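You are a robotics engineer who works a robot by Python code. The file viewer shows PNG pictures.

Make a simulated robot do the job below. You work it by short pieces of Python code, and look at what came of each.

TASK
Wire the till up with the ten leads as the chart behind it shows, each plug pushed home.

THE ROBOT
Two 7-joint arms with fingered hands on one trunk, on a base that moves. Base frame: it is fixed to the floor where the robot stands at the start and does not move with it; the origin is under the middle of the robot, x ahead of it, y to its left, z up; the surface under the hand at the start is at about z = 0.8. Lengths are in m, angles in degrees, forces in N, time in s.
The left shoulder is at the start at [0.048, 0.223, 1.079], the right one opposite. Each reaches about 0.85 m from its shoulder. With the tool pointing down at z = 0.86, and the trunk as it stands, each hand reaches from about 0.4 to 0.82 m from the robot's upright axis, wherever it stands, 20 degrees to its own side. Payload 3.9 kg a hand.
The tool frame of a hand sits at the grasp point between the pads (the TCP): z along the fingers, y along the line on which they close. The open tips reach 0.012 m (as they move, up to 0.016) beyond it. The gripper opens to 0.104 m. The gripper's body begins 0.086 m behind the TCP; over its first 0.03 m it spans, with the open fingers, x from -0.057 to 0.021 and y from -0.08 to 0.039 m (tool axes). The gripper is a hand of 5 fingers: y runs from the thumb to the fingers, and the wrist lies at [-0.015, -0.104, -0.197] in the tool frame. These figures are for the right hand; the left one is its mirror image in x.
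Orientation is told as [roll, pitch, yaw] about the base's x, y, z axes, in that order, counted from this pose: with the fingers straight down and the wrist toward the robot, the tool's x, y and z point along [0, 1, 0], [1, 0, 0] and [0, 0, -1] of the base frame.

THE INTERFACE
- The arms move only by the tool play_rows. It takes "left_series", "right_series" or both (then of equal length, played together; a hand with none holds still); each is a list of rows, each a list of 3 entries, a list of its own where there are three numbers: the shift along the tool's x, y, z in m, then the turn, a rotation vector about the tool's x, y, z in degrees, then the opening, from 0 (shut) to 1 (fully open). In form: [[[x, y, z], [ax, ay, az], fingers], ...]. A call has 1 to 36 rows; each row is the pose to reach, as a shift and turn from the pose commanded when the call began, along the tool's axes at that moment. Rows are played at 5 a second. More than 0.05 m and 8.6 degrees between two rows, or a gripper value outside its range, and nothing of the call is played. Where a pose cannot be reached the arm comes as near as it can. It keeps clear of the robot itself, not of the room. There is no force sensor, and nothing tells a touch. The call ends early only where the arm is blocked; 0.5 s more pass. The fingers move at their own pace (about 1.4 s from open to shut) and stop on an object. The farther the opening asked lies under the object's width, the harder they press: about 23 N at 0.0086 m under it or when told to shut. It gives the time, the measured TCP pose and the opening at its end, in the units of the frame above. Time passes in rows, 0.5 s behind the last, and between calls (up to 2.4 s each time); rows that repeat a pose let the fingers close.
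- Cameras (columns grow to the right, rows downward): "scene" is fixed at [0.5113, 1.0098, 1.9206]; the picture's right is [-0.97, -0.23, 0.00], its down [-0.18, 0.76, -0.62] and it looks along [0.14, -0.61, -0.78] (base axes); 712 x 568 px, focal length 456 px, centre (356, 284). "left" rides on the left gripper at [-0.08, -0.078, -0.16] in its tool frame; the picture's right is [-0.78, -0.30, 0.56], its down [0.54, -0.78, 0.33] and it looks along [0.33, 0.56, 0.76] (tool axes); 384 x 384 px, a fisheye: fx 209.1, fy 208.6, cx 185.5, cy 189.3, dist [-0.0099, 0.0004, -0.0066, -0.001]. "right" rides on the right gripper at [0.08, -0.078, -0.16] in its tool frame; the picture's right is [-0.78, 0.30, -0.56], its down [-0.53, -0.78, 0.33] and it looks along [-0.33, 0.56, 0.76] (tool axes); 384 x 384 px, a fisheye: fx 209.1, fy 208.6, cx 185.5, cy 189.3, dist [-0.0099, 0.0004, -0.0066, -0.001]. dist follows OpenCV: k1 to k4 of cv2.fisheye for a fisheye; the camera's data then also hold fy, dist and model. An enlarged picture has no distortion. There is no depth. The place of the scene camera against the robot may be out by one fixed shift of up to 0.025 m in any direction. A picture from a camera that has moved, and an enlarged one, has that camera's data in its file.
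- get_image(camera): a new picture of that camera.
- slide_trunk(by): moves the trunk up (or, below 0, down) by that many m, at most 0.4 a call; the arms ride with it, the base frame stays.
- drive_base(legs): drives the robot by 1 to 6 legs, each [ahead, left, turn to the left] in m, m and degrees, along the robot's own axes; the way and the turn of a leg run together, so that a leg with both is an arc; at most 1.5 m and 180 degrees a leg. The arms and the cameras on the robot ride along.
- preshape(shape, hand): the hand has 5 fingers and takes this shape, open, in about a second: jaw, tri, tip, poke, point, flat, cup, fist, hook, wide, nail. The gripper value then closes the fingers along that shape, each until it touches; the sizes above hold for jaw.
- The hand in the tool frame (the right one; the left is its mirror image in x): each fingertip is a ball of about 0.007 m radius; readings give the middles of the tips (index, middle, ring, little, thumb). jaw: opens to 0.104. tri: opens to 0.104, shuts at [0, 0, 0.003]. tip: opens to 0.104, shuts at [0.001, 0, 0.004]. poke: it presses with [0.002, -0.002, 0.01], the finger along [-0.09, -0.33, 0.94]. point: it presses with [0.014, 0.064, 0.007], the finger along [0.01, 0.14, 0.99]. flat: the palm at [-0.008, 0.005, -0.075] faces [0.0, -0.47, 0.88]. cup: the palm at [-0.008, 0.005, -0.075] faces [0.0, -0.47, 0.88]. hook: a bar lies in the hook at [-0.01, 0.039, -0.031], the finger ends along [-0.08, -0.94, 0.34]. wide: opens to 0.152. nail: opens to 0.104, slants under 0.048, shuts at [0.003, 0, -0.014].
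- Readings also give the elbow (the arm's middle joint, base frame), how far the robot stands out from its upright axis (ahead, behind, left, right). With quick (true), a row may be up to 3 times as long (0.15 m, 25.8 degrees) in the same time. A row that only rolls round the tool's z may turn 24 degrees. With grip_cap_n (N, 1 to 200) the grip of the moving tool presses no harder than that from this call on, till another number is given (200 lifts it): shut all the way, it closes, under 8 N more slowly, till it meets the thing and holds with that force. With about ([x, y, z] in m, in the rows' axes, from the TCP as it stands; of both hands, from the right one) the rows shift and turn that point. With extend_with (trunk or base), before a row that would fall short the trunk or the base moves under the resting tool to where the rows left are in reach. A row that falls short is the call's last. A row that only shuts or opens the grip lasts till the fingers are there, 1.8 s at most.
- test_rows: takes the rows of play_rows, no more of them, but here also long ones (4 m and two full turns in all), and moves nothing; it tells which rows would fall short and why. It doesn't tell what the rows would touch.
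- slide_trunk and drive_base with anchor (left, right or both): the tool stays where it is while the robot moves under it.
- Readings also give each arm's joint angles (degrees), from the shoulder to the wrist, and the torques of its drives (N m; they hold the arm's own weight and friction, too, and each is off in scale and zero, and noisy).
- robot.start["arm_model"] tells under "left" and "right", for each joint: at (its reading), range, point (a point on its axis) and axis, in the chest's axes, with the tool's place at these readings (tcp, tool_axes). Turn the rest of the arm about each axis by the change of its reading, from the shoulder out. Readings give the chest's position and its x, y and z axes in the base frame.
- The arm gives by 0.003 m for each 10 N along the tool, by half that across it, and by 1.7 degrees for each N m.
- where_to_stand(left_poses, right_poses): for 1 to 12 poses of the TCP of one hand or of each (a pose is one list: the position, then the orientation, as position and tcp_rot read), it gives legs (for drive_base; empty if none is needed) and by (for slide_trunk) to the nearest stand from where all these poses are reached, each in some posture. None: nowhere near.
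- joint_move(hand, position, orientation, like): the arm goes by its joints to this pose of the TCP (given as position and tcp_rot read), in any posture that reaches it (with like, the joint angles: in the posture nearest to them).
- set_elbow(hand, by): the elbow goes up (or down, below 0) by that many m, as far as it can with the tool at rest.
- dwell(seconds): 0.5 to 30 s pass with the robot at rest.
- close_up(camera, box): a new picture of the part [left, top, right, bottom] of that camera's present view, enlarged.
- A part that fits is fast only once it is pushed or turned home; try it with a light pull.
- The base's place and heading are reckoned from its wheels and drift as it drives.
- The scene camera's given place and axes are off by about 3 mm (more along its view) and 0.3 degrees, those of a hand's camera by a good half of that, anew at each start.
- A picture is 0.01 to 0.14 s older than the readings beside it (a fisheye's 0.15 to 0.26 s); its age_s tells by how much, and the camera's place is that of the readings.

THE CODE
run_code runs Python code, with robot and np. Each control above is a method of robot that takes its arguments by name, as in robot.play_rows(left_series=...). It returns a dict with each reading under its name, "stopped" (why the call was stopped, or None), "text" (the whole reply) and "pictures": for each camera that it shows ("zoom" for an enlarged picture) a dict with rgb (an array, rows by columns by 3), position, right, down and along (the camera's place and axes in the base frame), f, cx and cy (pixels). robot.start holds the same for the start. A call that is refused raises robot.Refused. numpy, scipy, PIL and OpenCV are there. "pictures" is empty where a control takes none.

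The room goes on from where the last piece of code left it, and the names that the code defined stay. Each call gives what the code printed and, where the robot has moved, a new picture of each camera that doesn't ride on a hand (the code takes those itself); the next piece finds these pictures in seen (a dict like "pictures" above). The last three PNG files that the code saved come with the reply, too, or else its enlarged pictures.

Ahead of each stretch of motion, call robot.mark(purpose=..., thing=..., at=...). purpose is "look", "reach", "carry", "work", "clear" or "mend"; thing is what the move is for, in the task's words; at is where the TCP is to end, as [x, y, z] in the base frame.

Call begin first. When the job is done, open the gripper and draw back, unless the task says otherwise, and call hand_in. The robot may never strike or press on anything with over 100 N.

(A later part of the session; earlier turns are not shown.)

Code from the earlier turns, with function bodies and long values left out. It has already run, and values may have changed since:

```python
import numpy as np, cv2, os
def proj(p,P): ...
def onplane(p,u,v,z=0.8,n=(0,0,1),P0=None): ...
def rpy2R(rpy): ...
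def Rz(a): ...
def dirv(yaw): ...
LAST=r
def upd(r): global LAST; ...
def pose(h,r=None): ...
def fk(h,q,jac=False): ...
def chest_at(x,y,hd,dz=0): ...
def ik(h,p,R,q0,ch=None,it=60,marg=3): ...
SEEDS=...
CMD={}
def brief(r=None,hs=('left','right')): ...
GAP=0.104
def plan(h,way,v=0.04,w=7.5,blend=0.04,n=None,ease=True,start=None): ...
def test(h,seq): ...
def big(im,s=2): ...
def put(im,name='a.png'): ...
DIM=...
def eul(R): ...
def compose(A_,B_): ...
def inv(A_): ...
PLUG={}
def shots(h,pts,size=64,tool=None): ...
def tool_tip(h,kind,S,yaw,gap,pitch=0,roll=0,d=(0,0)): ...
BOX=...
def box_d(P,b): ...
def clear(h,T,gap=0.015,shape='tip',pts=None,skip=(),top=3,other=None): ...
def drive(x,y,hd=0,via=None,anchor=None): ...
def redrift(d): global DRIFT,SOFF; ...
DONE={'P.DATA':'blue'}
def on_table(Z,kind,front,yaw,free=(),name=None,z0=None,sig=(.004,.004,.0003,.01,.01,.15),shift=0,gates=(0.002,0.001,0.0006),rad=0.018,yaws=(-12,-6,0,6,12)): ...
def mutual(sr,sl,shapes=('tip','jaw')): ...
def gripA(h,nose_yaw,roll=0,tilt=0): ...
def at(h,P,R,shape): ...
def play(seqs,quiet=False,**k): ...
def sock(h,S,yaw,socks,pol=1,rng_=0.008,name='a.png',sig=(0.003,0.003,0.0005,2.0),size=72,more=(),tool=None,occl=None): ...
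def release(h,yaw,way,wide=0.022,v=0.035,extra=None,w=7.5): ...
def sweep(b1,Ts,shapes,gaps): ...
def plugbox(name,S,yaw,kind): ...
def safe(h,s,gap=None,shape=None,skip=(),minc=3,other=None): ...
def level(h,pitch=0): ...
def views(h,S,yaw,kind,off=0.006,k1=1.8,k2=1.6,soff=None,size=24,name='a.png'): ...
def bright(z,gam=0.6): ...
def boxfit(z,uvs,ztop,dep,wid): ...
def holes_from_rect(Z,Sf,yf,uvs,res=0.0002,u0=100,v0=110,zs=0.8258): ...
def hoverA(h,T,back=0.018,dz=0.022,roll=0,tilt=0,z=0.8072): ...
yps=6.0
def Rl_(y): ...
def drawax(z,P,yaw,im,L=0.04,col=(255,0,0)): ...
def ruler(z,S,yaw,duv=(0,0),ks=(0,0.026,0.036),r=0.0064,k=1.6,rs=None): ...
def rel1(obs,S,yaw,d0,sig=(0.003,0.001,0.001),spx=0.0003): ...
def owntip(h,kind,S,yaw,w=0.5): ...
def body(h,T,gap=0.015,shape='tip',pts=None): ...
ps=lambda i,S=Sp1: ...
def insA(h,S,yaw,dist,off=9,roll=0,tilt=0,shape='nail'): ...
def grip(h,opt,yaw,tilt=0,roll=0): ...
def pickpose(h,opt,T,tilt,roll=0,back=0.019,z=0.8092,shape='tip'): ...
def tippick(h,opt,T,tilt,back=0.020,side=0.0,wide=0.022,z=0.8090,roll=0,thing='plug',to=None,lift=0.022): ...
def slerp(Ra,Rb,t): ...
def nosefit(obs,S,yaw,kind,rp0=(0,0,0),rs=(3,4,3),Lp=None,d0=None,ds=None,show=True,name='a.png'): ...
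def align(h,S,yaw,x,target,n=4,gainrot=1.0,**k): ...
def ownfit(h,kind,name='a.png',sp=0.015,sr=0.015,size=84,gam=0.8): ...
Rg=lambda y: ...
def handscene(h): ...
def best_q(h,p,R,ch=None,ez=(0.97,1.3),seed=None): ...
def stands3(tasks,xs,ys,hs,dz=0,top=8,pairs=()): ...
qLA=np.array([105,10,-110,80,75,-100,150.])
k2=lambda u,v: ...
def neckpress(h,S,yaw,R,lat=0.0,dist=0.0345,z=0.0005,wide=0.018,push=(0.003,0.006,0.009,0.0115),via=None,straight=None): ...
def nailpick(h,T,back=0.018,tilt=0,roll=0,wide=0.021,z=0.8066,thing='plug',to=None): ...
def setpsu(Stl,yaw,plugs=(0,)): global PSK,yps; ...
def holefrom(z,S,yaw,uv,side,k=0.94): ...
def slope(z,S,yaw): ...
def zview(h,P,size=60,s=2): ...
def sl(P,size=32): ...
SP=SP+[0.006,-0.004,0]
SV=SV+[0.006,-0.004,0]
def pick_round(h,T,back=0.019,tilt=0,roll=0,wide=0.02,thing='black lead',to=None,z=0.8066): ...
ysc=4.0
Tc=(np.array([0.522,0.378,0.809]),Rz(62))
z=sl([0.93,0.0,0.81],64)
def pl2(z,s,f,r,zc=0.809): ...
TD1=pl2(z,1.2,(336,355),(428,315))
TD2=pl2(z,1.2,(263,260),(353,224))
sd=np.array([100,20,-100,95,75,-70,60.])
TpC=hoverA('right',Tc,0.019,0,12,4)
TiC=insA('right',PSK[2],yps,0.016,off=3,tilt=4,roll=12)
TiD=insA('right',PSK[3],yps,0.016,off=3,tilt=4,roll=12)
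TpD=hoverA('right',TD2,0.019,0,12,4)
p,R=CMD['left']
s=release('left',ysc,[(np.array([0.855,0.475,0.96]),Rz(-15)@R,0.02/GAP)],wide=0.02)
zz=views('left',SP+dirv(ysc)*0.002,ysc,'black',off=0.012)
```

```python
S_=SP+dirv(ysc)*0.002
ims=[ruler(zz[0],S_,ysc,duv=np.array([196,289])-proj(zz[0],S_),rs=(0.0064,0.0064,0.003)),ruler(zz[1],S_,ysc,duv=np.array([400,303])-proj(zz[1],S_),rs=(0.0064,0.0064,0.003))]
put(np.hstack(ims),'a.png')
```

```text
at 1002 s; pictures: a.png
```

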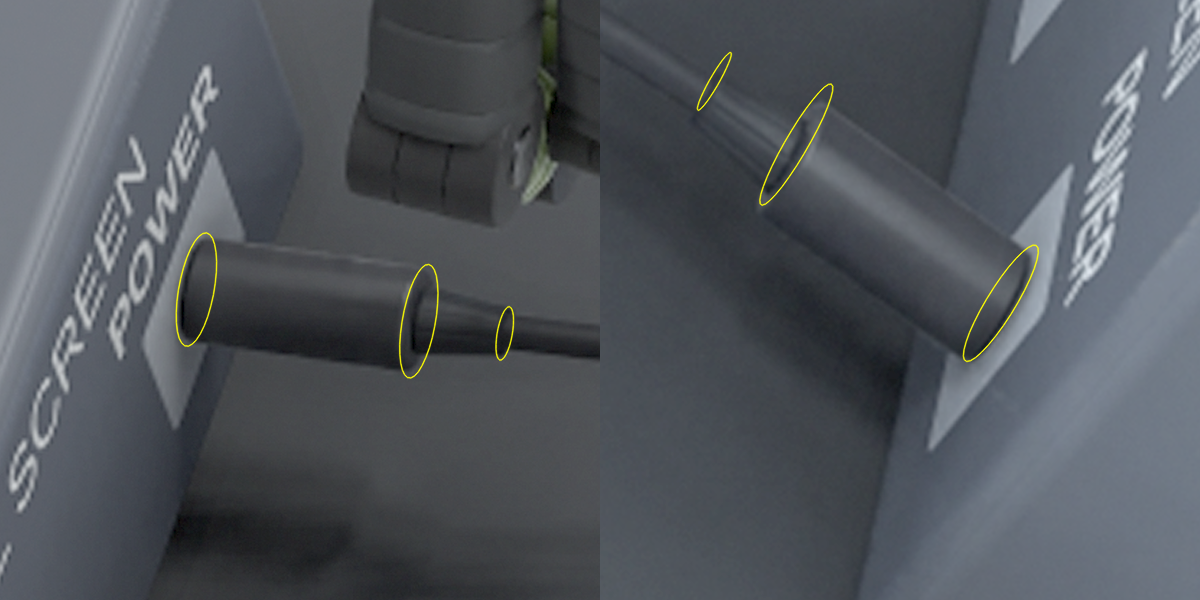

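```python
DONE['SCR.POWER']='black'; plugbox('scrpow',S_,ysc,'black')
b1=(0.12,0.30,10)
sweep(b1,{h:pose(h) for h in ('left','right')},{'left':'nail','right':'tip'},{'left':0.02,'right':0.0})
print('C pick'); stands3([('right',hoverA('right',Tc,0.019,0,0,4),'nail',sd)],[0.1,0.12,0.14,0.16],[0.27,0.3,0.33,0.36],[10],top=8)
Tob=(np.array([0.86,0.52,0.98]),rpy2R([0,0,-84]))
print('ins'); stands3([('right',TpD,'nail',sd),('right',TiD,'nail',qLA),('right',TiC,'nail',qLA),('left',Tob,'nail',np.array([110,7,-104,34,136,-68,-52.]))],[0.2,0.22,0.24,0.26],[0.15,0.18,0.21,0.24],[10],top=8,pairs=((1,3),(2,3)))
```

```text
sweep left (59.1, 'scrbase', 'index')
sweep right (69.4, 'speaker', 'thumb')
C pick
21 [ 0.1   0.27 10.  ] [21.] [55.] q7 [151.]
20 [ 0.1  0.3 10. ] [20.] [54.] q7 [152.]
20 [ 0.1   0.33 10.  ] [20.] [54.] q7 [152.]
19 [ 0.1   0.36 10.  ] [19.] [55.] q7 [152.]
18 [ 0.12  0.27 10.  ] [18.] [47.] q7 [154.]
17 [ 0.12  0.3  10.  ] [17.] [47.] q7 [155.]
16 [ 0.12  0.33 10.  ] [16.] [47.] q7 [156.]
16 [ 0.12  0.36 10.  ] [16.] [47.] q7 [156.]
ins
11 [ 0.26  0.21 10.  ] [40. 11. 11. 19.] [ 37.  60.  77. 133. 170. 133.] q7 [ 88. 161. 161. -86.]
10 [ 0.26  0.24 10.  ] [40. 10. 10. 24.] [ 30.  63.  81. 134. 170. 133.] q7 [ 85. 161. 162. -80.]
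at 1002 s; pictures: none, as the robot has not moved
```

```python
robot.mark(purpose='reach',thing='black lead for the router',at=[0.513,0.361,0.81])
drive(0.11,0.27,10); brief()
z=sl([0.54,0.36,0.81],48); put(big(bright(z)['rgb'],1.2),'a.png')
```

```text
base [0.1132, 0.2735, 10.3] None
left [0.7066 0.6738 0.9593] [-13.2, 0.1, 84.3] gap 0.0192 q [ 121   31 -115   75   73  -88  120] elb [0.36 0.7  1.18] err mm [0. 0. 0.] deg 0.0
right [0.7738 0.3698 0.9581] [-0.2, -0.1, 83.8] gap 0.0003 q [ 110    7 -104   34  136  -69  -53] elb [0.52 0.1  1.13] err mm [0. 0. 0.] deg 0.0
at 1005 s; pictures: scene, a.png
```

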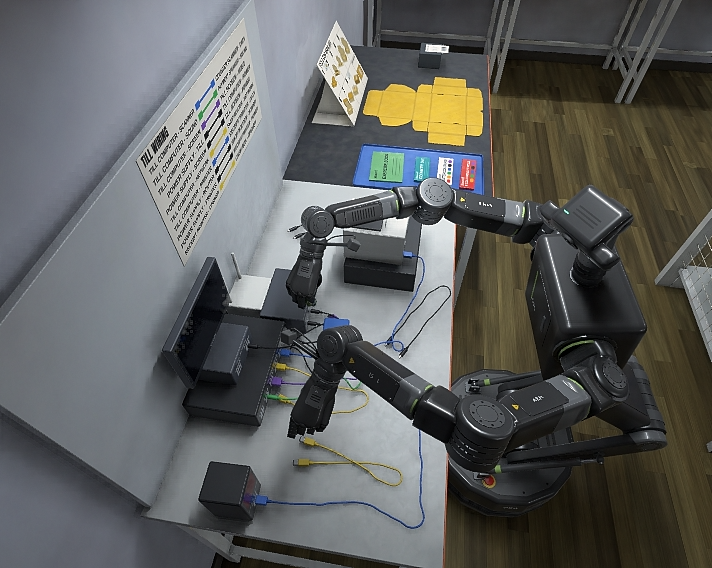

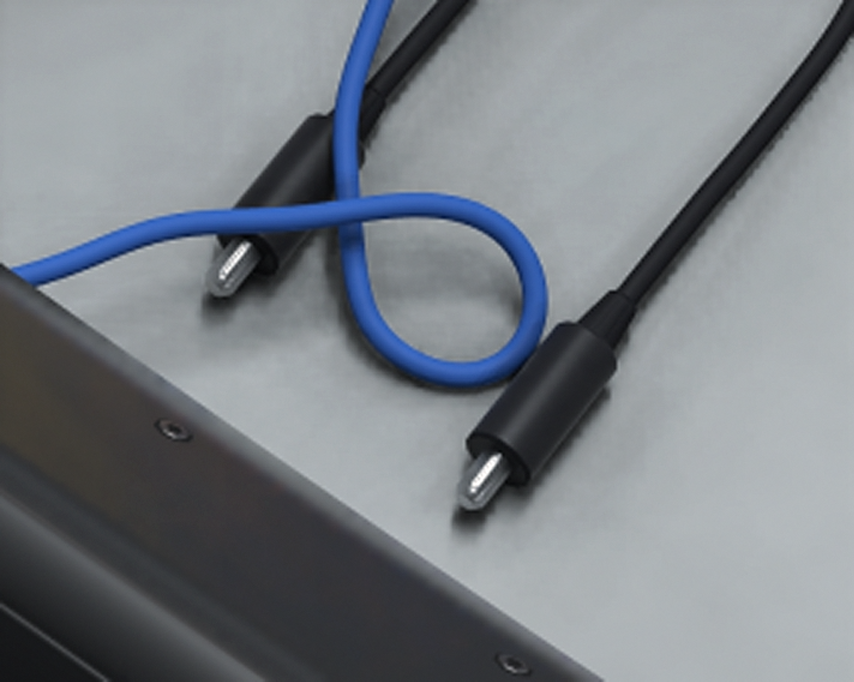

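```python
Tc=pl2(z,1.2,(497,458),(587,345))
upd(robot.preshape(shape='nail',hand='right'))
def relpose(T,b_from,b_to):
    A=(np.array([b_from[0],b_from[1],0]),Rz(b_from[2])); B=(np.array([b_to[0],b_to[1],0]),Rz(b_to[2])); return compose(B,compose(inv(A),T))
bnow=LAST['robot x, y, heading']
Tl=relpose(Tob,(0.26,0.22,10),bnow)
Th=hoverA('right',Tc,0.012,0.04,0,4)
p,R=CMD['right']; pl_,Rl=CMD['left']
sL=plan('left',[((pl_+Tl[0])/2+[0,0,0.02],slerp(Rl,rpy2R([0,0,0]),1.0),0.0),(Tl[0],Tl[1],0.0)],w=8.3)
sR=plan('right',[(np.array([0.60,0.36,0.95]),slerp(R,Th[1],0.65),0.02/GAP,0.05),(Th[0],Th[1],0.02/GAP)],n=len(sL))
print(len(sL),len(sR),safe('left',sL),safe('right',sR)); mutual(sR,sL,('nail','nail'))
```

```text
[0.526  0.3776 0.809 ] 65.8
left 23 rows; clear (113.0, 'scanner', 'index', 0) q [108.  16. -87.  20. 125. -98. -84.] OK
right 23 rows; clear (39.2, 'table', 'index', 22) q [ 146.  -20. -137.  112.   97.  -51.  150.] OK
23 23 True True
mutual (116.2, 'other arm', 'cam')
at 1009 s; pictures: scene
```

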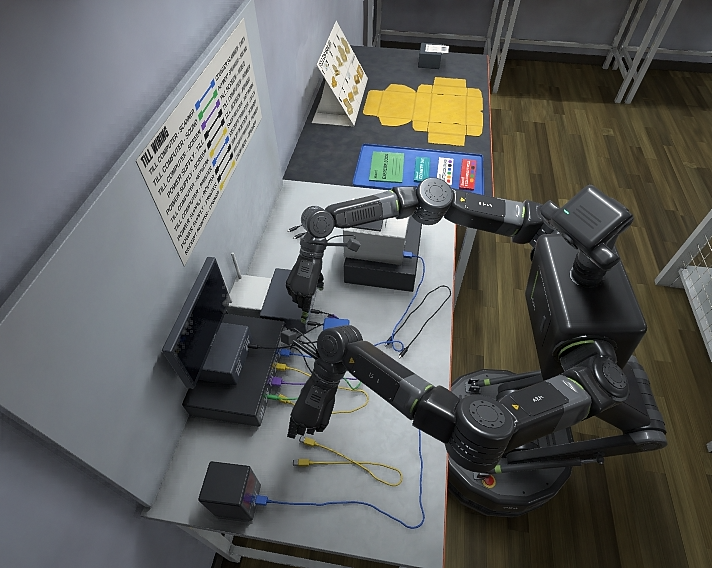

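```python
Tob=(np.array([0.825,0.55,0.955]),rpy2R([0,0,-84])); Tl=relpose(Tob,(0.26,0.22,10),bnow)
sL=plan('left',[((pl_+Tl[0])/2+[0,0,0.01],slerp(Rl,rpy2R([0,0,0]),1.0),0.0),(Tl[0],Tl[1],0.0)],w=8.3)
sR=plan('right',[(np.array([0.60,0.36,0.95]),slerp(R,Th[1],0.65),0.02/GAP,0.05),(Th[0],Th[1],0.012/GAP)],n=len(sL))
if safe('left',sL) and safe('right',sR): play({'left':sL,'right':sR},quiet=True)
brief()
Z=shots('right',[Tc[0]-Tc[1][:,0]*0.012],size=90,tool=pose('right'))
T2=on_table(Z,'black',Tc[0],eul(Tc[1])[2],name='a.png',z0=0.8025,rad=0.012)
put(big(Z[0]['rgb'],2),'b.png')
```

```text
left 23 rows; clear (112.6, 'scanner', 'index', 0) q [106.  31. -90.  43. 128. -91. -79.] OK
right 23 rows; clear (39.2, 'table', 'index', 22) q [ 146.  -20. -137.  112.   97.  -51.  150.] OK
left [0.6758 0.607  0.9557] [0.2, 0.1, -83.5] gap 0.0 q [106  31 -88  44 126 -91 -78] elb [0.38 0.7  1.11] err mm [-0.7  0.5  0.7] deg 0.3
right [0.5197 0.3645 0.8319] [4.0, -0.3, -24.2] gap 0.0118 q [ 116    2 -114  113   73  -90  147] elb [0.51 0.13 1.17] err mm [-1.5  0.1 -0.4] deg 0.3
black front [0.5229 0.3793 0.809 ] rpy [-0.   0.1 65.2] (161, 0.16, array([], dtype=float64)) {}
at 1014 s; pictures: scene, a.png, b.png
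```

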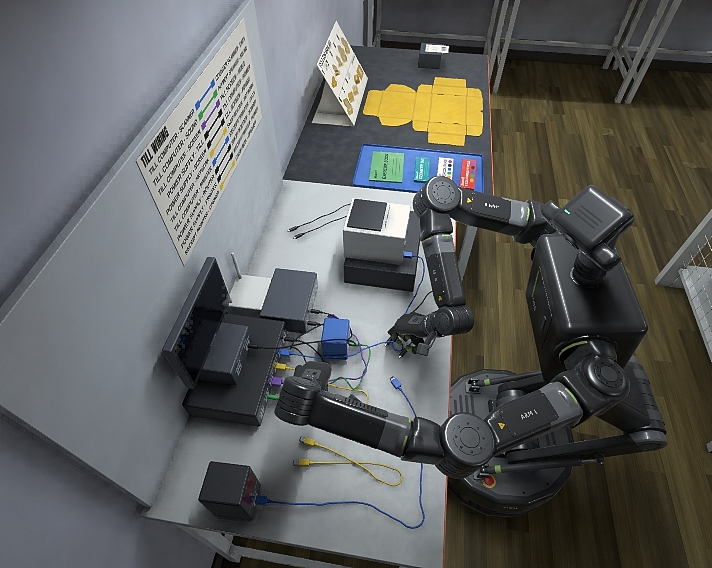

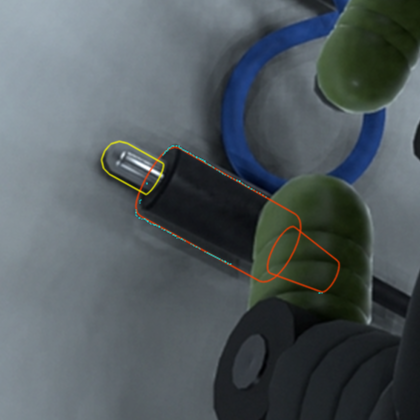

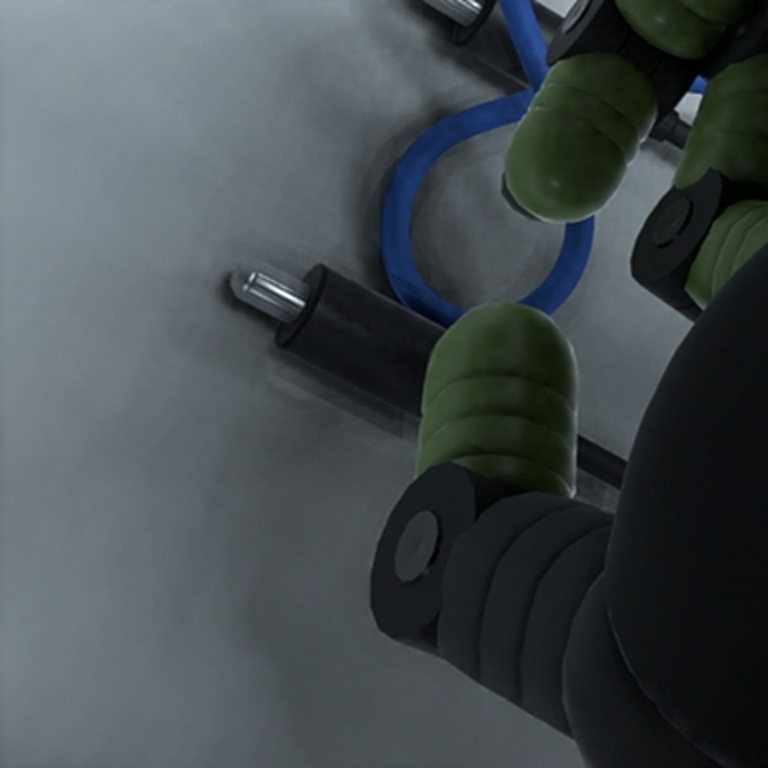

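```python
h='right'; yw=eul(T2[1])[2]; lag=pose(h)[0]-CMD[h][0]; lag[2]=0
P=T2[0]-dirv(yw)*0.015-lag; P[2]=0.8165; R=gripA(h,yw,0,4); Ts=at(h,P,R,'nail'); o=0.006/GAP; dl=dirv(yw+90)*0.024
s=plan(h,[(Ts[0]+[0,0,0.012],R,o,0.004),(Ts[0],R,o)],n=4)
s+=plan(h,[(Ts[0]+dl,R,o)],n=5,start=s[-1])
s+=plan(h,[(Ts[0]+dl+[0,0,0.016],R,0.02/GAP)],n=3,start=s[-1])
play({h:s},quiet=True); brief()
Z=shots(h,[T2[0]+dl-T2[1][:,0]*0.012],size=90,tool=pose(h))
T3=on_table(Z,'black',T2[0]+dl*0.9,yw+4,name='a.png',z0=0.8025,rad=0.012)
put(big(Z[0]['rgb'],2),'b.png')
```

```text
left [0.6759 0.607  0.9556] [0.2, 0.1, -83.5] gap 0.0 q [105  31 -88  44 126 -91 -78] elb [0.38 0.7  1.11] err mm [-0.6  0.5  0.6] deg 0.3
right [0.4959 0.3736 0.8178] [3.9, -0.1, -24.6] gap 0.0192 q [ 111   -1 -111  113   71  -96  150] elb [0.51 0.14 1.14] err mm [-0.5  0.1  0.2] deg 0.2
black front [0.4995 0.386  0.8089] rpy [ 0.1  0.2 78.1] (216, 0.2, array([], dtype=float64)) {}
at 1017 s; pictures: scene, a.png, b.png
```

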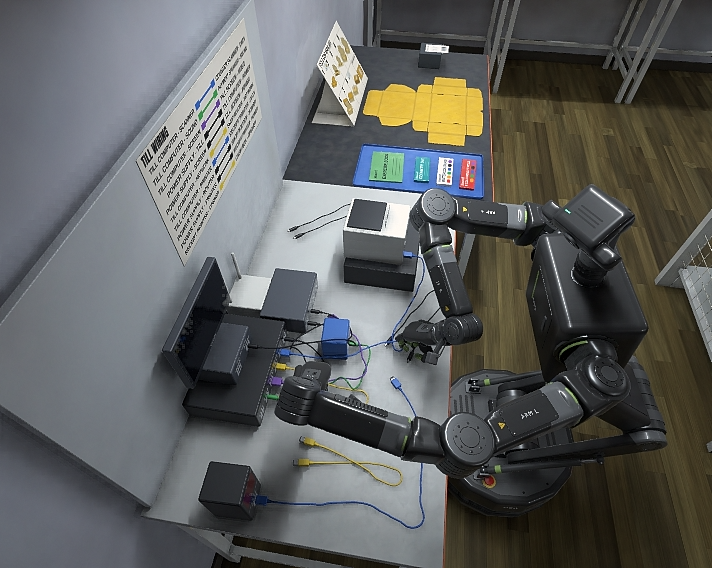

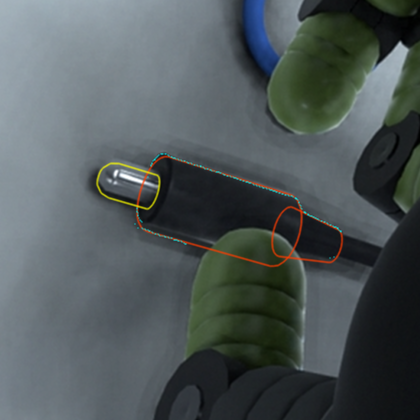

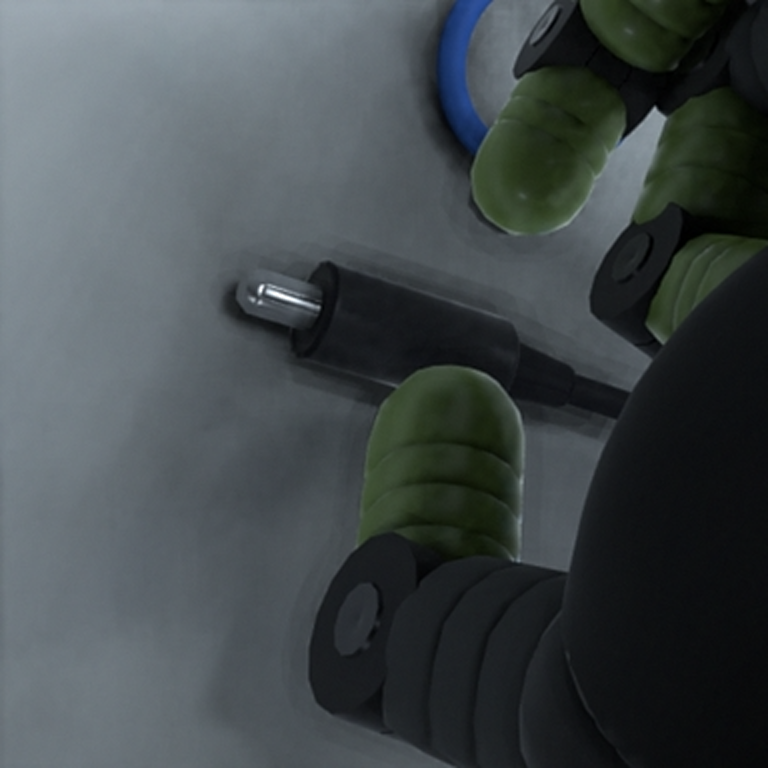

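```python
ok=pick_round('right',T3,0.019,4,wide=0.019,thing='black lead for the router, power-unit end',to=PSK[2]-dirv(yps)*0.03)
brief()
if ok: To=ownfit('right','black')
```

```text
down: force [-0.6  0.8 -4.8] tips z [0.8074 0.8084] lag [-0.5  0.7  1.9]
gap 0.0069 0.0058 [0.0034, 0.0083, -0.0135] [0.0014, -0.0118, -0.0149]
left [0.6759 0.607  0.9556] [0.2, 0.1, -83.5] gap 0.0 q [105  31 -88  44 126 -91 -78] elb [0.38 0.7  1.11] err mm [-0.6  0.5  0.6] deg 0.3
right [0.497  0.3657 0.8142] [4.0, 0.1, -12.4] gap 0.0058 q [ 109    5 -111  119   62  -92  141] elb [0.52 0.11 1.13] err mm [0.4 0.5 0.5] deg 0.5
black front [0.497  0.386  0.8274] rpy [ 0.2  0.2 83.5] (248, 0.28) pinch in plug frame [-19.2  -0.3   0.6]
at 1021 s; pictures: scene, a.png
```

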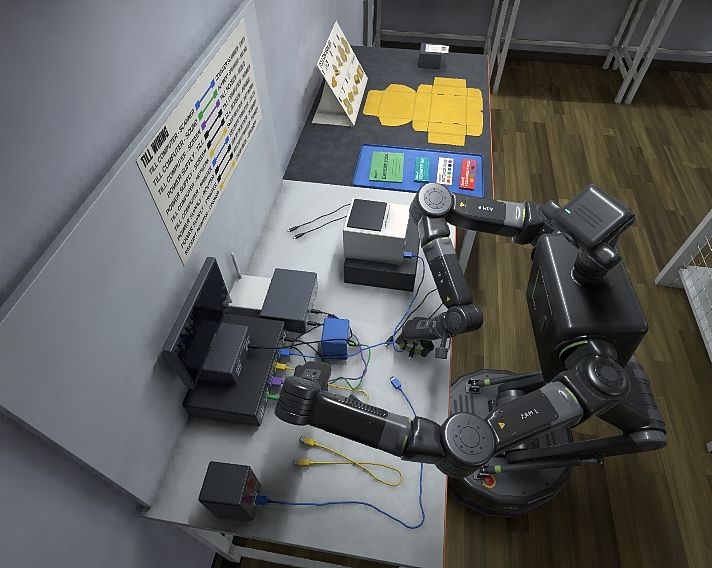

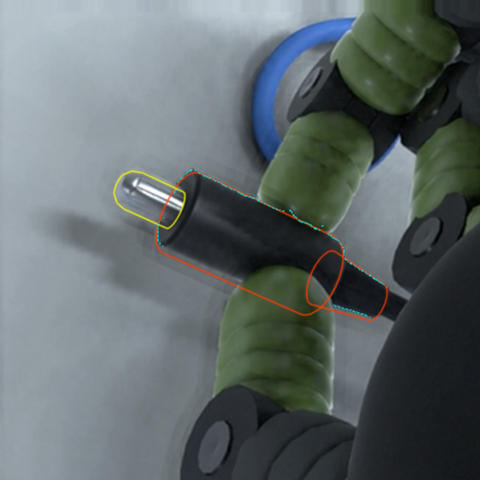

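```python
level('right',0); h='right'
Tg=tool_tip(h,'black',PSK[2],yps,0.012,roll=12); print(Tg[0],eul(Tg[1]),clear(h,Tg,0.006,'nail'))
print('check roll sign: wrist',Tg[0]+Tg[1]@np.array([-0.015,-0.104,-0.197]))
p,R=CMD[h]
Rm=slerp(R,Tg[1],0.35)
s=plan(h,[(p+[0.005,-0.005,0.06],slerp(R,Tg[1],0.1),0,0.03),(np.array([0.555,0.325,0.90]),Rm,0)],v=0.035)
safe(h,s,gap=0.006,minc=0)
sweep((0.26,0.22,10),{'right':s[-1][:2],'left':pose('left')},{'left':'nail','right':'nail'},{'left':0.0,'right':0.006})
```

```text
[0.7708 0.2537 0.8129] [-168.    -2.8   -0.3] [(7.2, 'pl_ps1', 'thumb'), (17.5, 'table', 'index'), (27.6, 'psu', 'index')]
check roll sign: wrist [0.7457 0.3148 1.0262]
right 7 rows; clear (32.2, 'table', 'index', 0) q [ 116.   13. -102.  110.   80. -101.  145.] OK
sweep right (53.4, 'speaker', 'thumb')
sweep left (69.1, 'scrbase', 'little')
at 1021 s; pictures: scene
```

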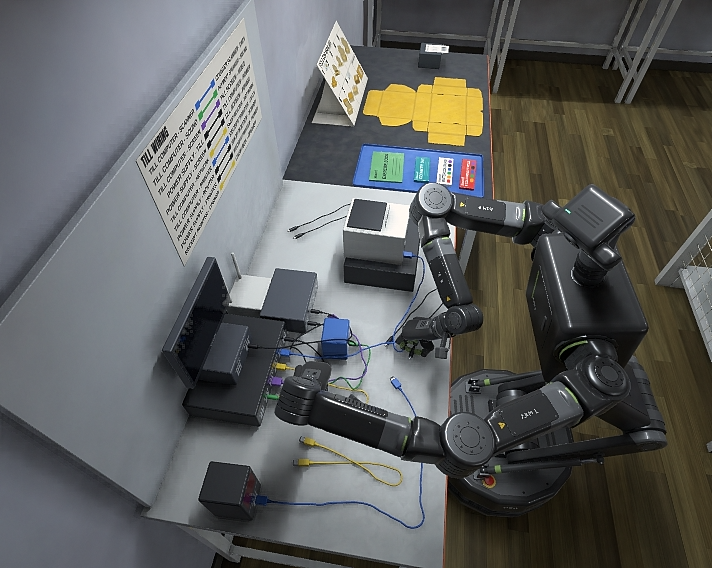

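```python
play({h:s},quiet=True); brief()
drive(0.26,0.22,10); brief()
z=sl([0.62,0.27,0.83],150); put(big(bright(z)['rgb'],1.4),'b.png')
S2,y2,Zs=sock('right',PSK[2],yps,[(0,'black'),(0.044,'black')],pol=1,rng_=0.01,name='a.png',tool=pose('right')); print(S2,y2)
```

```text
left [0.6759 0.6071 0.9556] [0.2, 0.1, -83.5] gap 0.0 q [105  31 -88  44 126 -91 -78] elb [0.38 0.7  1.11] err mm [-0.6  0.6  0.6] deg 0.3
right [0.5543 0.3266 0.8997] [5.3, 4.2, -38.9] gap 0.0056 q [ 115   13 -102  110   80 -101  145] elb [0.51 0.06 1.16] err mm [-0.7  1.6 -0.3] deg 0.2
base [0.2565, 0.2207, 9.7] None
left [0.8259 0.5499 0.9539] [-0.1, -0.2, -83.9] gap 0.0 q [105  31 -88  43 127 -92 -78] elb [0.52 0.65 1.11] err mm [0. 0. 0.] deg 0.0
right [0.7022 0.2691 0.899 ] [5.2, 4.2, -39.3] gap 0.0056 q [ 115   13 -102  110   80 -101  145] elb [0.66 0.01 1.17] err mm [0. 0. 0.] deg 0.0
face [0.8167 0.2588 0.8264] yaw 5.6 moved mm [ 0.1  0.3 -0.4] n 723 rms 0.10
[0.8167 0.2588 0.8264] 5.639294570975044
at 1025 s; pictures: scene, b.png, a.png
```

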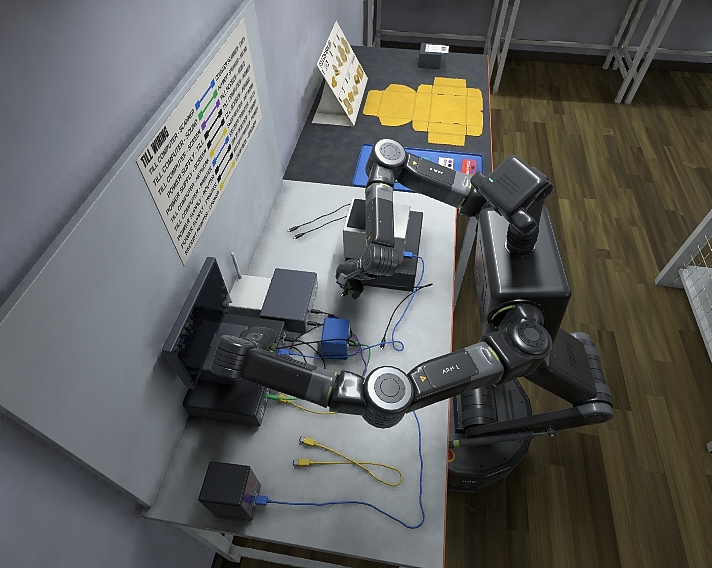

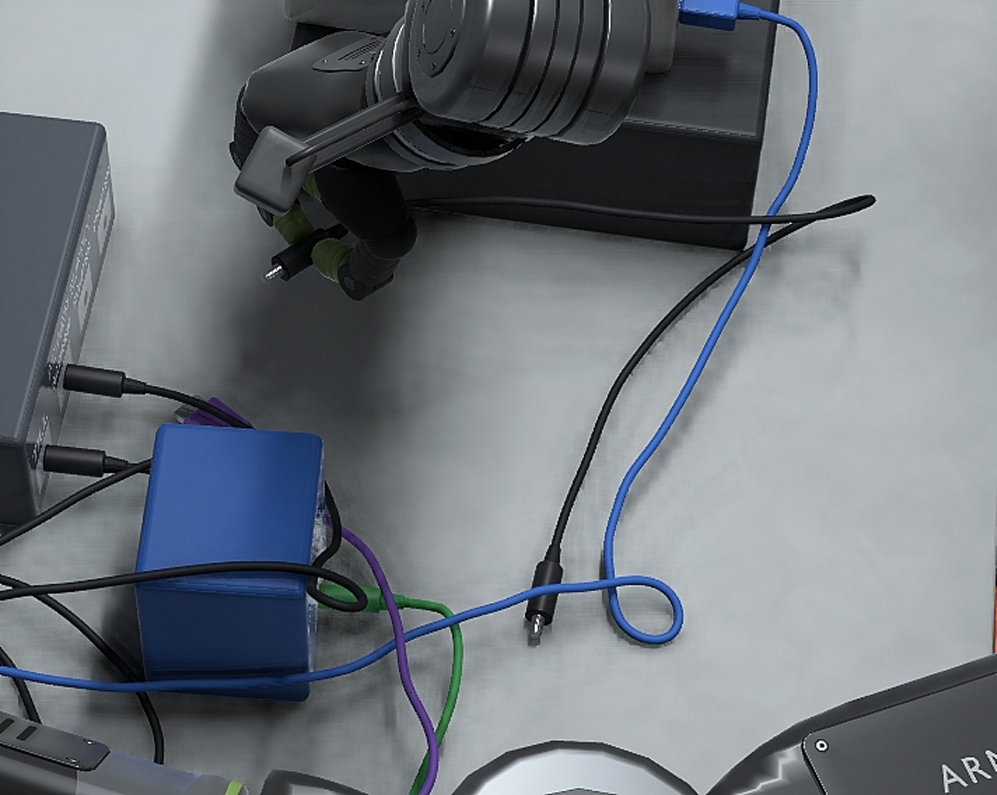

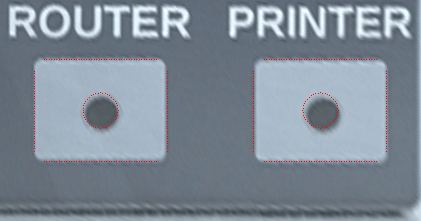

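```python
dd=np.array([0.0038,0.0018,0]); redrift(dd); SP=SP+dd; SV=SV+dd
setpsu(S2+dirv(y2+90)*0.088,y2,plugs=(0,1)); print(PSK)
Tg=tool_tip(h,'black',PSK[2],yps,0.012,roll=12)
p,R=CMD[h]
s=plan(h,[(Tg[0]+[-0.025,-0.004,0.035],slerp(R,Tg[1],0.9),0,0.02),(Tg[0],Tg[1],0)],v=0.035)
if safe(h,s,gap=0.006): play({h:s},quiet=True,grip_cap_n=200)
brief()
zz=views(h,PSK[2],yps,'black',off=0.012)
To=ownfit(h,'black',name='b.png')
```

```text
drift now [-0.0103  0.0039  0.    ]
[array([0.808 , 0.3464, 0.8264]), array([0.8123, 0.3026, 0.8264]), array([0.8167, 0.2588, 0.8264]), array([0.821 , 0.215 , 0.8264])]
right 10 rows; clear (-45.6, 'paper', 'arm', 9) q [  92.   11.  -90.   80.   77. -112.  169.] NOT OK every row is in reach
right fingertips at the last pose, as now bent (base frame): [[0.777, 0.244, 0.825], [0.763, 0.247, 0.87], [0.746, 0.246, 0.877], [0.733, 0.247, 0.881], [0.776, 0.265, 0.83]]
left [0.8259 0.5499 0.9539] [-0.1, -0.2, -83.9] gap 0.0 q [105  31 -88  43 127 -92 -78] elb [0.52 0.65 1.11] err mm [0. 0. 0.] deg 0.0
right [0.7022 0.2691 0.899 ] [5.2, 4.2, -39.3] gap 0.0056 q [ 115   13 -102  110   80 -101  145] elb [0.66 0.01 1.17] err mm [0. 0. 0.] deg 0.0
black front [0.7143 0.2862 0.9144] rpy [ 4.1 -1.4 53.6] (218, 0.25) pinch in plug frame [-19.1   0.4  -0.2]
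at 1025 s; pictures: scene, a.png, b.png
```

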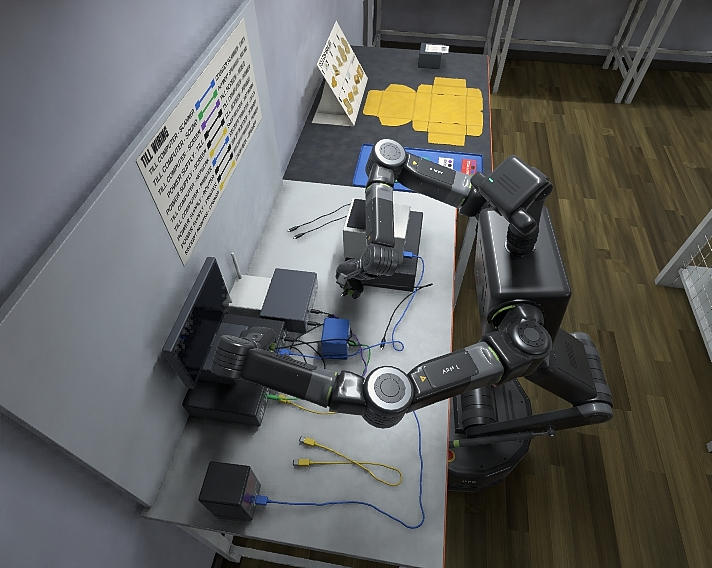

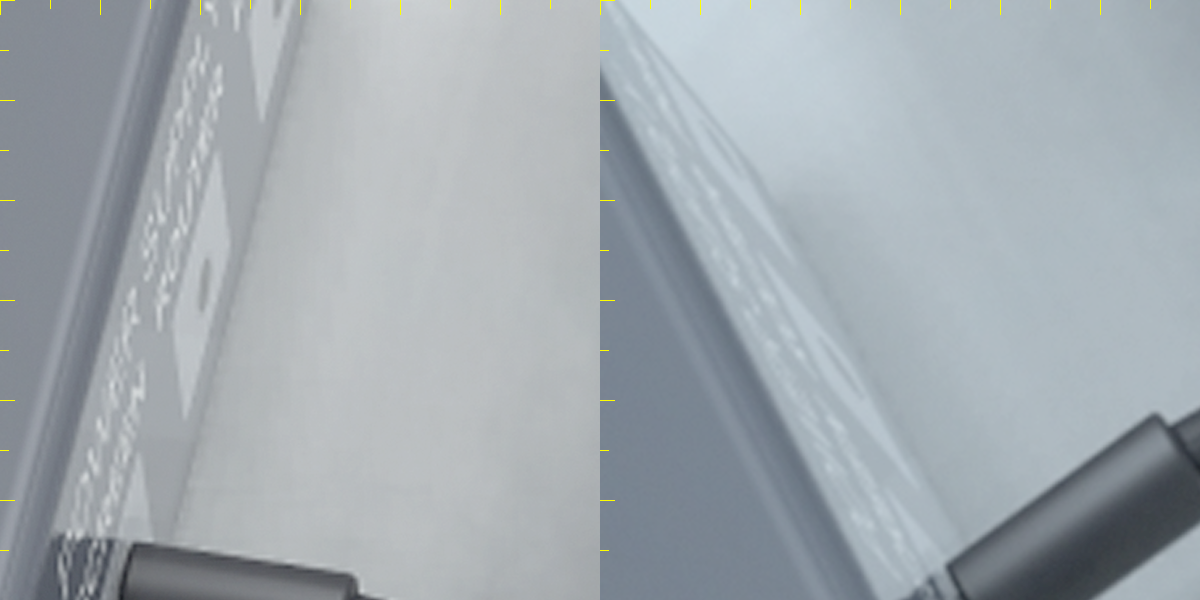

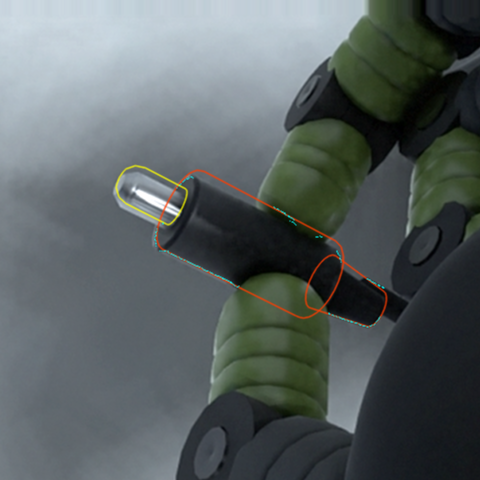

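```python
level(h,0); Tg=tool_tip(h,'black',PSK[2],yps,0.012,roll=12); print(np.round(Tg[0],4),eul(Tg[1]))
r_=robot.test_rows(**{'right_series':rows(h,s)}) if 'rows' in globals() else None
print(r_['text'] if r_ else None)
```

```text
[0.7741 0.2573 0.8117] [-163.8   -4.4    1.4]
None
at 1025 s; pictures: none, as the robot has not moved
```

```python
def tiptool(h,kind): return PLUG[h][0]+PLUG[h][1][:,0]*DIM[kind]['Ln']
def tipat(h,kind,S,yaw,gap,R): return (S-dirv(yaw)*gap-R@tiptool(h,kind),R)
def family(h,T,q0,ch=None):
    q,e,w=ik(h,T[0],T[1],q0,ch,marg=0); out=[]
    for sgn in (1,-1):
        qq=q.copy(); nprev=None
        for k in range(14):
            P,Q_,pts,J=fk(h,qq,True); n=np.linalg.svd(J)[2][-1]
            n=n*sgn*np.sign(n[2]) if nprev is None else n*np.sign(n@nprev); nprev=n
            q2,e,w=ik(h,T[0],T[1],qq+(10*n if k else 0),ch,it=8,marg=0)
            if e>1e-3: break
            qq=q2; S,N=body(h,T,0.01,'nail',w); A_=S[N=='arm']
            cl=min((box_d(A_[:,:3],bx)-A_[:,3]).min() for bx in BOX.values())*1000
            out.append((round(w[3][2],3),np.round(w[3][:2],2).tolist(),np.round(qq).tolist(),round(cl)))
    out.sort()
    for o in out: print(o)
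Rg=gripA(h,yps-3,11,3); Tg=tipat(h,'black',PSK[2],yps,0.0,Rg)
family(h,Tg,qLA); print([r for r in robot.start['arm_model']['right']['range']])
```

```text
(np.float64(1.024), [0.67, 0.03], [89.0, 9.0, -86.0, 77.0, 71.0, -115.0, 163.0], -60)
(np.float64(1.025), [0.67, 0.03], [89.0, 9.0, -86.0, 77.0, 71.0, -115.0, 164.0], -59)
(np.float64(1.025), [0.67, 0.03], [89.0, 9.0, -86.0, 77.0, 71.0, -115.0, 164.0], -59)
(np.float64(1.025), [0.67, 0.03], [89.0, 9.0, -86.0, 77.0, 71.0, -115.0, 164.0], -59)
(np.float64(1.025), [0.67, 0.03], [89.0, 9.0, -86.0, 77.0, 71.0, -115.0, 164.0], -59)
(np.float64(1.025), [0.67, 0.03], [89.0, 9.0, -86.0, 77.0, 71.0, -115.0, 164.0], -59)
(np.float64(1.025), [0.67, 0.03], [89.0, 9.0, -86.0, 77.0, 71.0, -115.0, 164.0], -59)
(np.float64(1.025), [0.67, 0.03], [89.0, 9.0, -86.0, 77.0, 71.0, -115.0, 164.0], -59)
(np.float64(1.025), [0.67, 0.03], [89.0, 9.0, -86.0, 77.0, 71.0, -115.0, 164.0], -59)
(np.float64(1.025), [0.67, 0.03], [89.0, 9.0, -86.0, 77.0, 71.0, -115.0, 164.0], -59)
(np.float64(1.025), [0.67, 0.03], [89.0, 9.0, -86.0, 77.0, 71.0, -115.0, 164.0], -59)
(np.float64(1.041), [0.67, 0.03], [92.0, 9.0, -91.0, 77.0, 75.0, -112.0, 165.0], -45)
(np.float64(1.062), [0.67, 0.03], [96.0, 9.0, -97.0, 77.0, 81.0, -108.0, 166.0], -26)
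(np.float64(1.083), [0.67, 0.04], [100.0, 9.0, -103.0, 77.0, 86.0, -103.0, 166.0], -7)
(np.float64(1.083), [0.67, 0.04], [100.0, 9.0, -103.0, 77.0, 86.0, -103.0, 166.0], -7)
(np.float64(1.103), [0.67, 0.04], [104.0, 7.0, -109.0, 77.0, 91.0, -99.0, 166.0], 11)
(np.float64(1.123), [0.67, 0.05], [108.0, 6.0, -115.0, 77.0, 96.0, -94.0, 166.0], 29)
(np.float64(1.142), [0.66, 0.06], [112.0, 4.0, -120.0, 77.0, 102.0, -90.0, 165.0], 46)
(np.float64(1.16), [0.66, 0.07], [115.0, 2.0, -126.0, 77.0, 107.0, -86.0, 164.0], 61)
(np.float64(1.176), [0.65, 0.08], [119.0, -1.0, -132.0, 77.0, 112.0, -81.0, 163.0], 74)
(np.float64(1.191), [0.64, 0.1], [122.0, -4.0, -137.0, 77.0, 118.0, -77.0, 161.0], 85)
(np.float64(1.203), [0.63, 0.11], [124.0, -7.0, -143.0, 77.0, 124.0, -73.0, 158.0], 96)
(np.float64(1.211), [0.62, 0.12], [126.0, -10.0, -147.0, 77.0, 129.0, -70.0, 156.0], 105)
(np.float64(1.211), [0.62, 0.12], [126.0, -10.0, -147.0, 77.0, 129.0, -70.0, 156.0], 105)
(np.float64(1.211), [0.62, 0.12], [126.0, -10.0, -147.0, 77.0, 129.0, -70.0, 156.0], 105)
(np.float64(1.211), [0.62, 0.12], [126.0, -10.0, -147.0, 77.0, 129.0, -70.0, 156.0], 105)
(np.float64(1.211), [0.62, 0.12], [126.0, -10.0, -147.0, 77.0, 129.0, -70.0, 156.0], 105)
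(np.float64(1.211), [0.62, 0.12], [126.0, -10.0, -147.0, 77.0, 129.0, -70.0, 156.0], 105)
[[-66.0, 170.0], [-23.0, 147.0], [-147.0, 147.0], [2.0, 144.0], [-164.0, 164.0], [-115.0, 115.0], [-172.0, 172.0]]
at 1025 s; pictures: none, as the robot has not moved
```

```python
def at_elbow(h,T,ch,zel,seed):
    q,e,w=ik(h,T[0],T[1],seed,ch,marg=-10)
    if e>1e-3: return None
    for k in range(12):
        P,Q_,pts,J=fk(h,q,True); n=np.linalg.svd(J)[2][-1]
        w1=ik(h,T[0],T[1],q+2*n,ch,it=5,marg=-10)[2]; g_=(w1[3][2]-w[3][2])/2
        if abs(w[3][2]-zel)<0.002 or abs(g_)<1e-4: break
        q,e,w=ik(h,T[0],T[1],q+np.clip((zel-w[3][2])/g_,-15,15)*n,ch,it=10,marg=-10)
    S,N=body(h,T,0.01,'nail',w); A_=S[N=='arm']
    return q,min((box_d(A_[:,:3],bx)-A_[:,3]).min() for bx in BOX.values())*1000,w[3]
Rg=gripA(h,yps-6,11,1)
TA=tipat(h,'black',PSK[2],yps,-0.01,Rg); TB=tipat(h,'black',PSK[3],yps,-0.01,Rg)
for hd in (10,0,-10):
  for x in (0.2,0.23,0.26):
    for y in (0.22,0.3,0.38,0.46):
        ch=chest_at(x,y,hd,0); o=[at_elbow(h,T_,ch,1.12,qLA) for T_ in (TA,TB)]
        if None in [a for a in o if a is None]: continue
        print(hd,x,y,[(np.round(a[0][[1,3,5,6]]).tolist(),round(a[1])) for a in o])
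```

```text
10 0.2 0.22 [([-2.0, 53.0, -92.0, 150.0], 27), ([7.0, 61.0, -93.0, 151.0], 22)]
10 0.2 0.3 [([14.0, 69.0, -93.0, 153.0], 25), ([21.0, 74.0, -93.0, 151.0], 23)]
10 0.2 0.38 [([27.0, 79.0, -93.0, 151.0], 26), ([33.0, 81.0, -92.0, 147.0], 22)]
10 0.2 0.46 [([38.0, 85.0, -92.0, 145.0], 35), ([43.0, 85.0, -91.0, 141.0], 29)]
10 0.23 0.22 [([2.0, 64.0, -94.0, 158.0], 26), ([10.0, 71.0, -95.0, 158.0], 26)]
10 0.23 0.3 [([17.0, 78.0, -95.0, 159.0], 26), ([24.0, 82.0, -95.0, 157.0], 25)]
10 0.23 0.38 [([30.0, 87.0, -95.0, 156.0], 25), ([36.0, 90.0, -94.0, 153.0], 23)]
10 0.23 0.46 [([42.0, 93.0, -93.0, 150.0], 26), ([47.0, 93.0, -92.0, 145.0], 23)]
10 0.26 0.22 [([5.0, 72.0, -96.0, 164.0], 26), ([13.0, 79.0, -96.0, 164.0], 26)]
10 0.26 0.3 [([19.0, 86.0, -96.0, 165.0], 26), ([26.0, 90.0, -96.0, 163.0], 26)]
10 0.26 0.38 [([32.0, 95.0, -96.0, 162.0], 26), ([39.0, 97.0, -95.0, 158.0], 26)]
10 0.26 0.46 [([44.0, 100.0, -95.0, 155.0], 24), ([50.0, 101.0, -93.0, 150.0], 23)]
0 0.2 0.22 [([-27.0, 29.0, -87.0, 132.0], 39), ([-14.0, 43.0, -88.0, 139.0], 33)]
0 0.2 0.3 [([-4.0, 53.0, -90.0, 143.0], 40), ([3.0, 59.0, -90.0, 143.0], 26)]
0 0.2 0.38 [([10.0, 65.0, -91.0, 143.0], 41), ([16.0, 68.0, -90.0, 141.0], 29)]
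0 0.2 0.46 [([22.0, 72.0, -90.0, 139.0], 43), ([26.0, 73.0, -88.0, 135.0], 39)]
0 0.23 0.22 [([-17.0, 46.0, -91.0, 146.0], 32), ([-7.0, 56.0, -92.0, 149.0], 22)]
0 0.23 0.3 [([1.0, 64.0, -93.0, 151.0], 26), ([8.0, 70.0, -93.0, 150.0], 22)]
0 0.23 0.38 [([14.0, 75.0, -93.0, 150.0], 27), ([20.0, 78.0, -92.0, 147.0], 22)]
0 0.23 0.46 [([26.0, 82.0, -92.0, 145.0], 36), ([31.0, 82.0, -90.0, 141.0], 29)]
0 0.26 0.22 [([-11.0, 58.0, -94.0, 155.0], 24), ([-3.0, 66.0, -94.0, 156.0], 25)]
0 0.26 0.3 [([4.0, 74.0, -95.0, 157.0], 25), ([11.0, 79.0, -94.0, 156.0], 24)]
0 0.26 0.38 [([17.0, 84.0, -94.0, 155.0], 24), ([23.0, 87.0, -94.0, 152.0], 23)]
0 0.26 0.46 [([29.0, 90.0, -93.0, 150.0], 27), ([35.0, 91.0, -92.0, 146.0], 23)]
-10 0.2 0.3 [([-30.0, 29.0, -84.0, 125.0], 62), ([-19.0, 39.0, -84.0, 129.0], 45)]
-10 0.2 0.38 [([-9.0, 48.0, -86.0, 133.0], 54), ([-3.0, 52.0, -86.0, 131.0], 42)]
-10 0.2 0.46 [([4.0, 57.0, -86.0, 131.0], 59), ([8.0, 57.0, -85.0, 128.0], 49)]
-10 0.23 0.3 [([-18.0, 48.0, -89.0, 140.0], 43), ([-10.0, 54.0, -89.0, 140.0], 30)]
-10 0.23 0.38 [([-3.0, 61.0, -90.0, 141.0], 42), ([3.0, 64.0, -89.0, 139.0], 33)]
-10 0.23 0.46 [([9.0, 68.0, -89.0, 138.0], 45), ([14.0, 69.0, -88.0, 134.0], 40)]
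-10 0.26 0.22 [([-31.0, 40.0, -89.0, 141.0], 41), ([-20.0, 51.0, -91.0, 145.0], 23)]
-10 0.26 0.3 [([-12.0, 60.0, -92.0, 148.0], 29), ([-5.0, 65.0, -92.0, 148.0], 22)]
-10 0.26 0.38 [([2.0, 72.0, -92.0, 148.0], 30), ([8.0, 74.0, -92.0, 145.0], 23)]
-10 0.26 0.46 [([14.0, 78.0, -91.0, 144.0], 39), ([19.0, 79.0, -90.0, 140.0], 31)]
at 1025 s; pictures: none, as the robot has not moved
```

```python
Rg=gripA(h,yps-2,11,1); Tg=tipat(h,'black',PSK[2],yps,0.012,Rg)
p,R=CMD[h]
s=plan(h,[(Tg[0]+[-0.015,-0.003,0.03],Rg,0)],v=0.035)
print(min(clear(h,x[:2],0.006,'nail',top=1)[0] for x in s),test(h,s)[:60])
play({h:s},quiet=True,grip_cap_n=200); brief()
if LAST['right_elbow'][2]>1.135:
    play({h:plan(h,[(Tg[0]+[-0.003,0,0.004],Rg,0,0.003),(Tg[0],Rg,0)],n=4)},quiet=True); brief()
    zz=views(h,PSK[2],yps,'black',off=0.012)
    To=ownfit(h,'black',name='b.png')
```

```text
(37.8, 'pl_ps1', 'thumb') every row is in reach
right fingertips at the last pose, as 
left [0.8242 0.5498 0.9548] [0.0, -0.2, -83.7] gap 0.0 q [105  31 -88  44 126 -91 -78] elb [0.53 0.65 1.11] err mm [-1.7 -0.1  0.9] deg 0.2
right [0.7573 0.2515 0.8443] [1.2, 11.0, -86.1] gap 0.0055 q [ 105   11 -102   84   91 -105  168] elb [0.67 0.02 1.11] err mm [-1.1 -0.6  0.8] deg 0.3
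at 1027 s; pictures: scene
```

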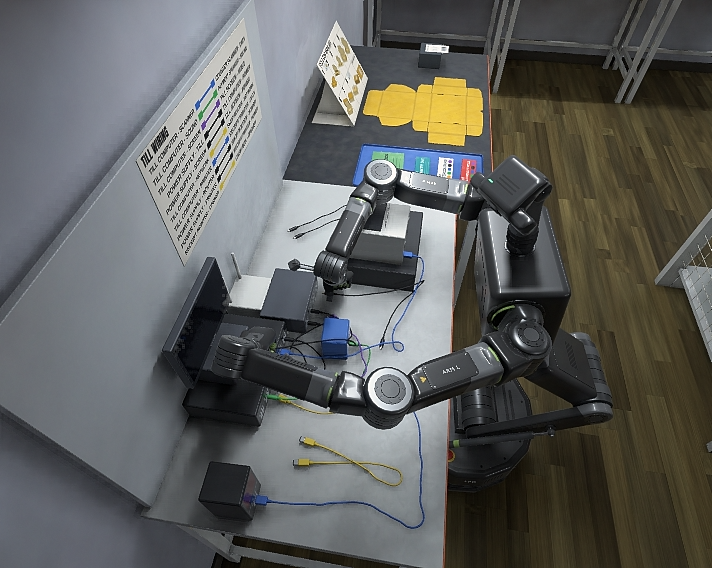

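```python
upd(robot.set_elbow(hand='right',by=0.07)); brief()
if LAST['right_elbow'][2]>1.15:
    play({h:plan(h,[(Tg[0]+[-0.003,0,0.004],Rg,0,0.003),(Tg[0],Rg,0)],n=4)},quiet=True); brief()
    zz=views(h,PSK[2],yps,'black',off=0.012)
    To=ownfit(h,'black',name='b.png')
```

```text
left [0.8248 0.5506 0.9542] [-0.1, -0.2, -84.0] gap 0.0 q [105  31 -88  43 126 -91 -78] elb [0.52 0.65 1.11] err mm [-1.1  0.7  0.3] deg 0.1
right [0.7576 0.2515 0.844 ] [1.2, 10.9, -86.1] gap 0.0051 q [ 118    6 -121   84  106  -90  166] elb [0.65 0.05 1.18] err mm [-0.8 -0.6  0.5] deg 0.3
left [0.8244 0.5508 0.9547] [0.0, -0.2, -83.7] gap 0.0 q [105  31 -88  43 126 -91 -78] elb [0.53 0.65 1.11] err mm [-1.5  0.9  0.8] deg 0.2
right [0.7725 0.2561 0.8141] [1.2, 10.9, -86.1] gap 0.0051 q [ 113    4 -122   80  104  -89  164] elb [0.66 0.06 1.15] err mm [-0.9  1.   0.6] deg 0.3
black front [0.7941 0.2566 0.8246] rpy [7.1 3.6 7.6] (193, 0.22) pinch in plug frame [-17.8  -0.8   2.8]
at 1030 s; pictures: scene, a.png, b.png
```

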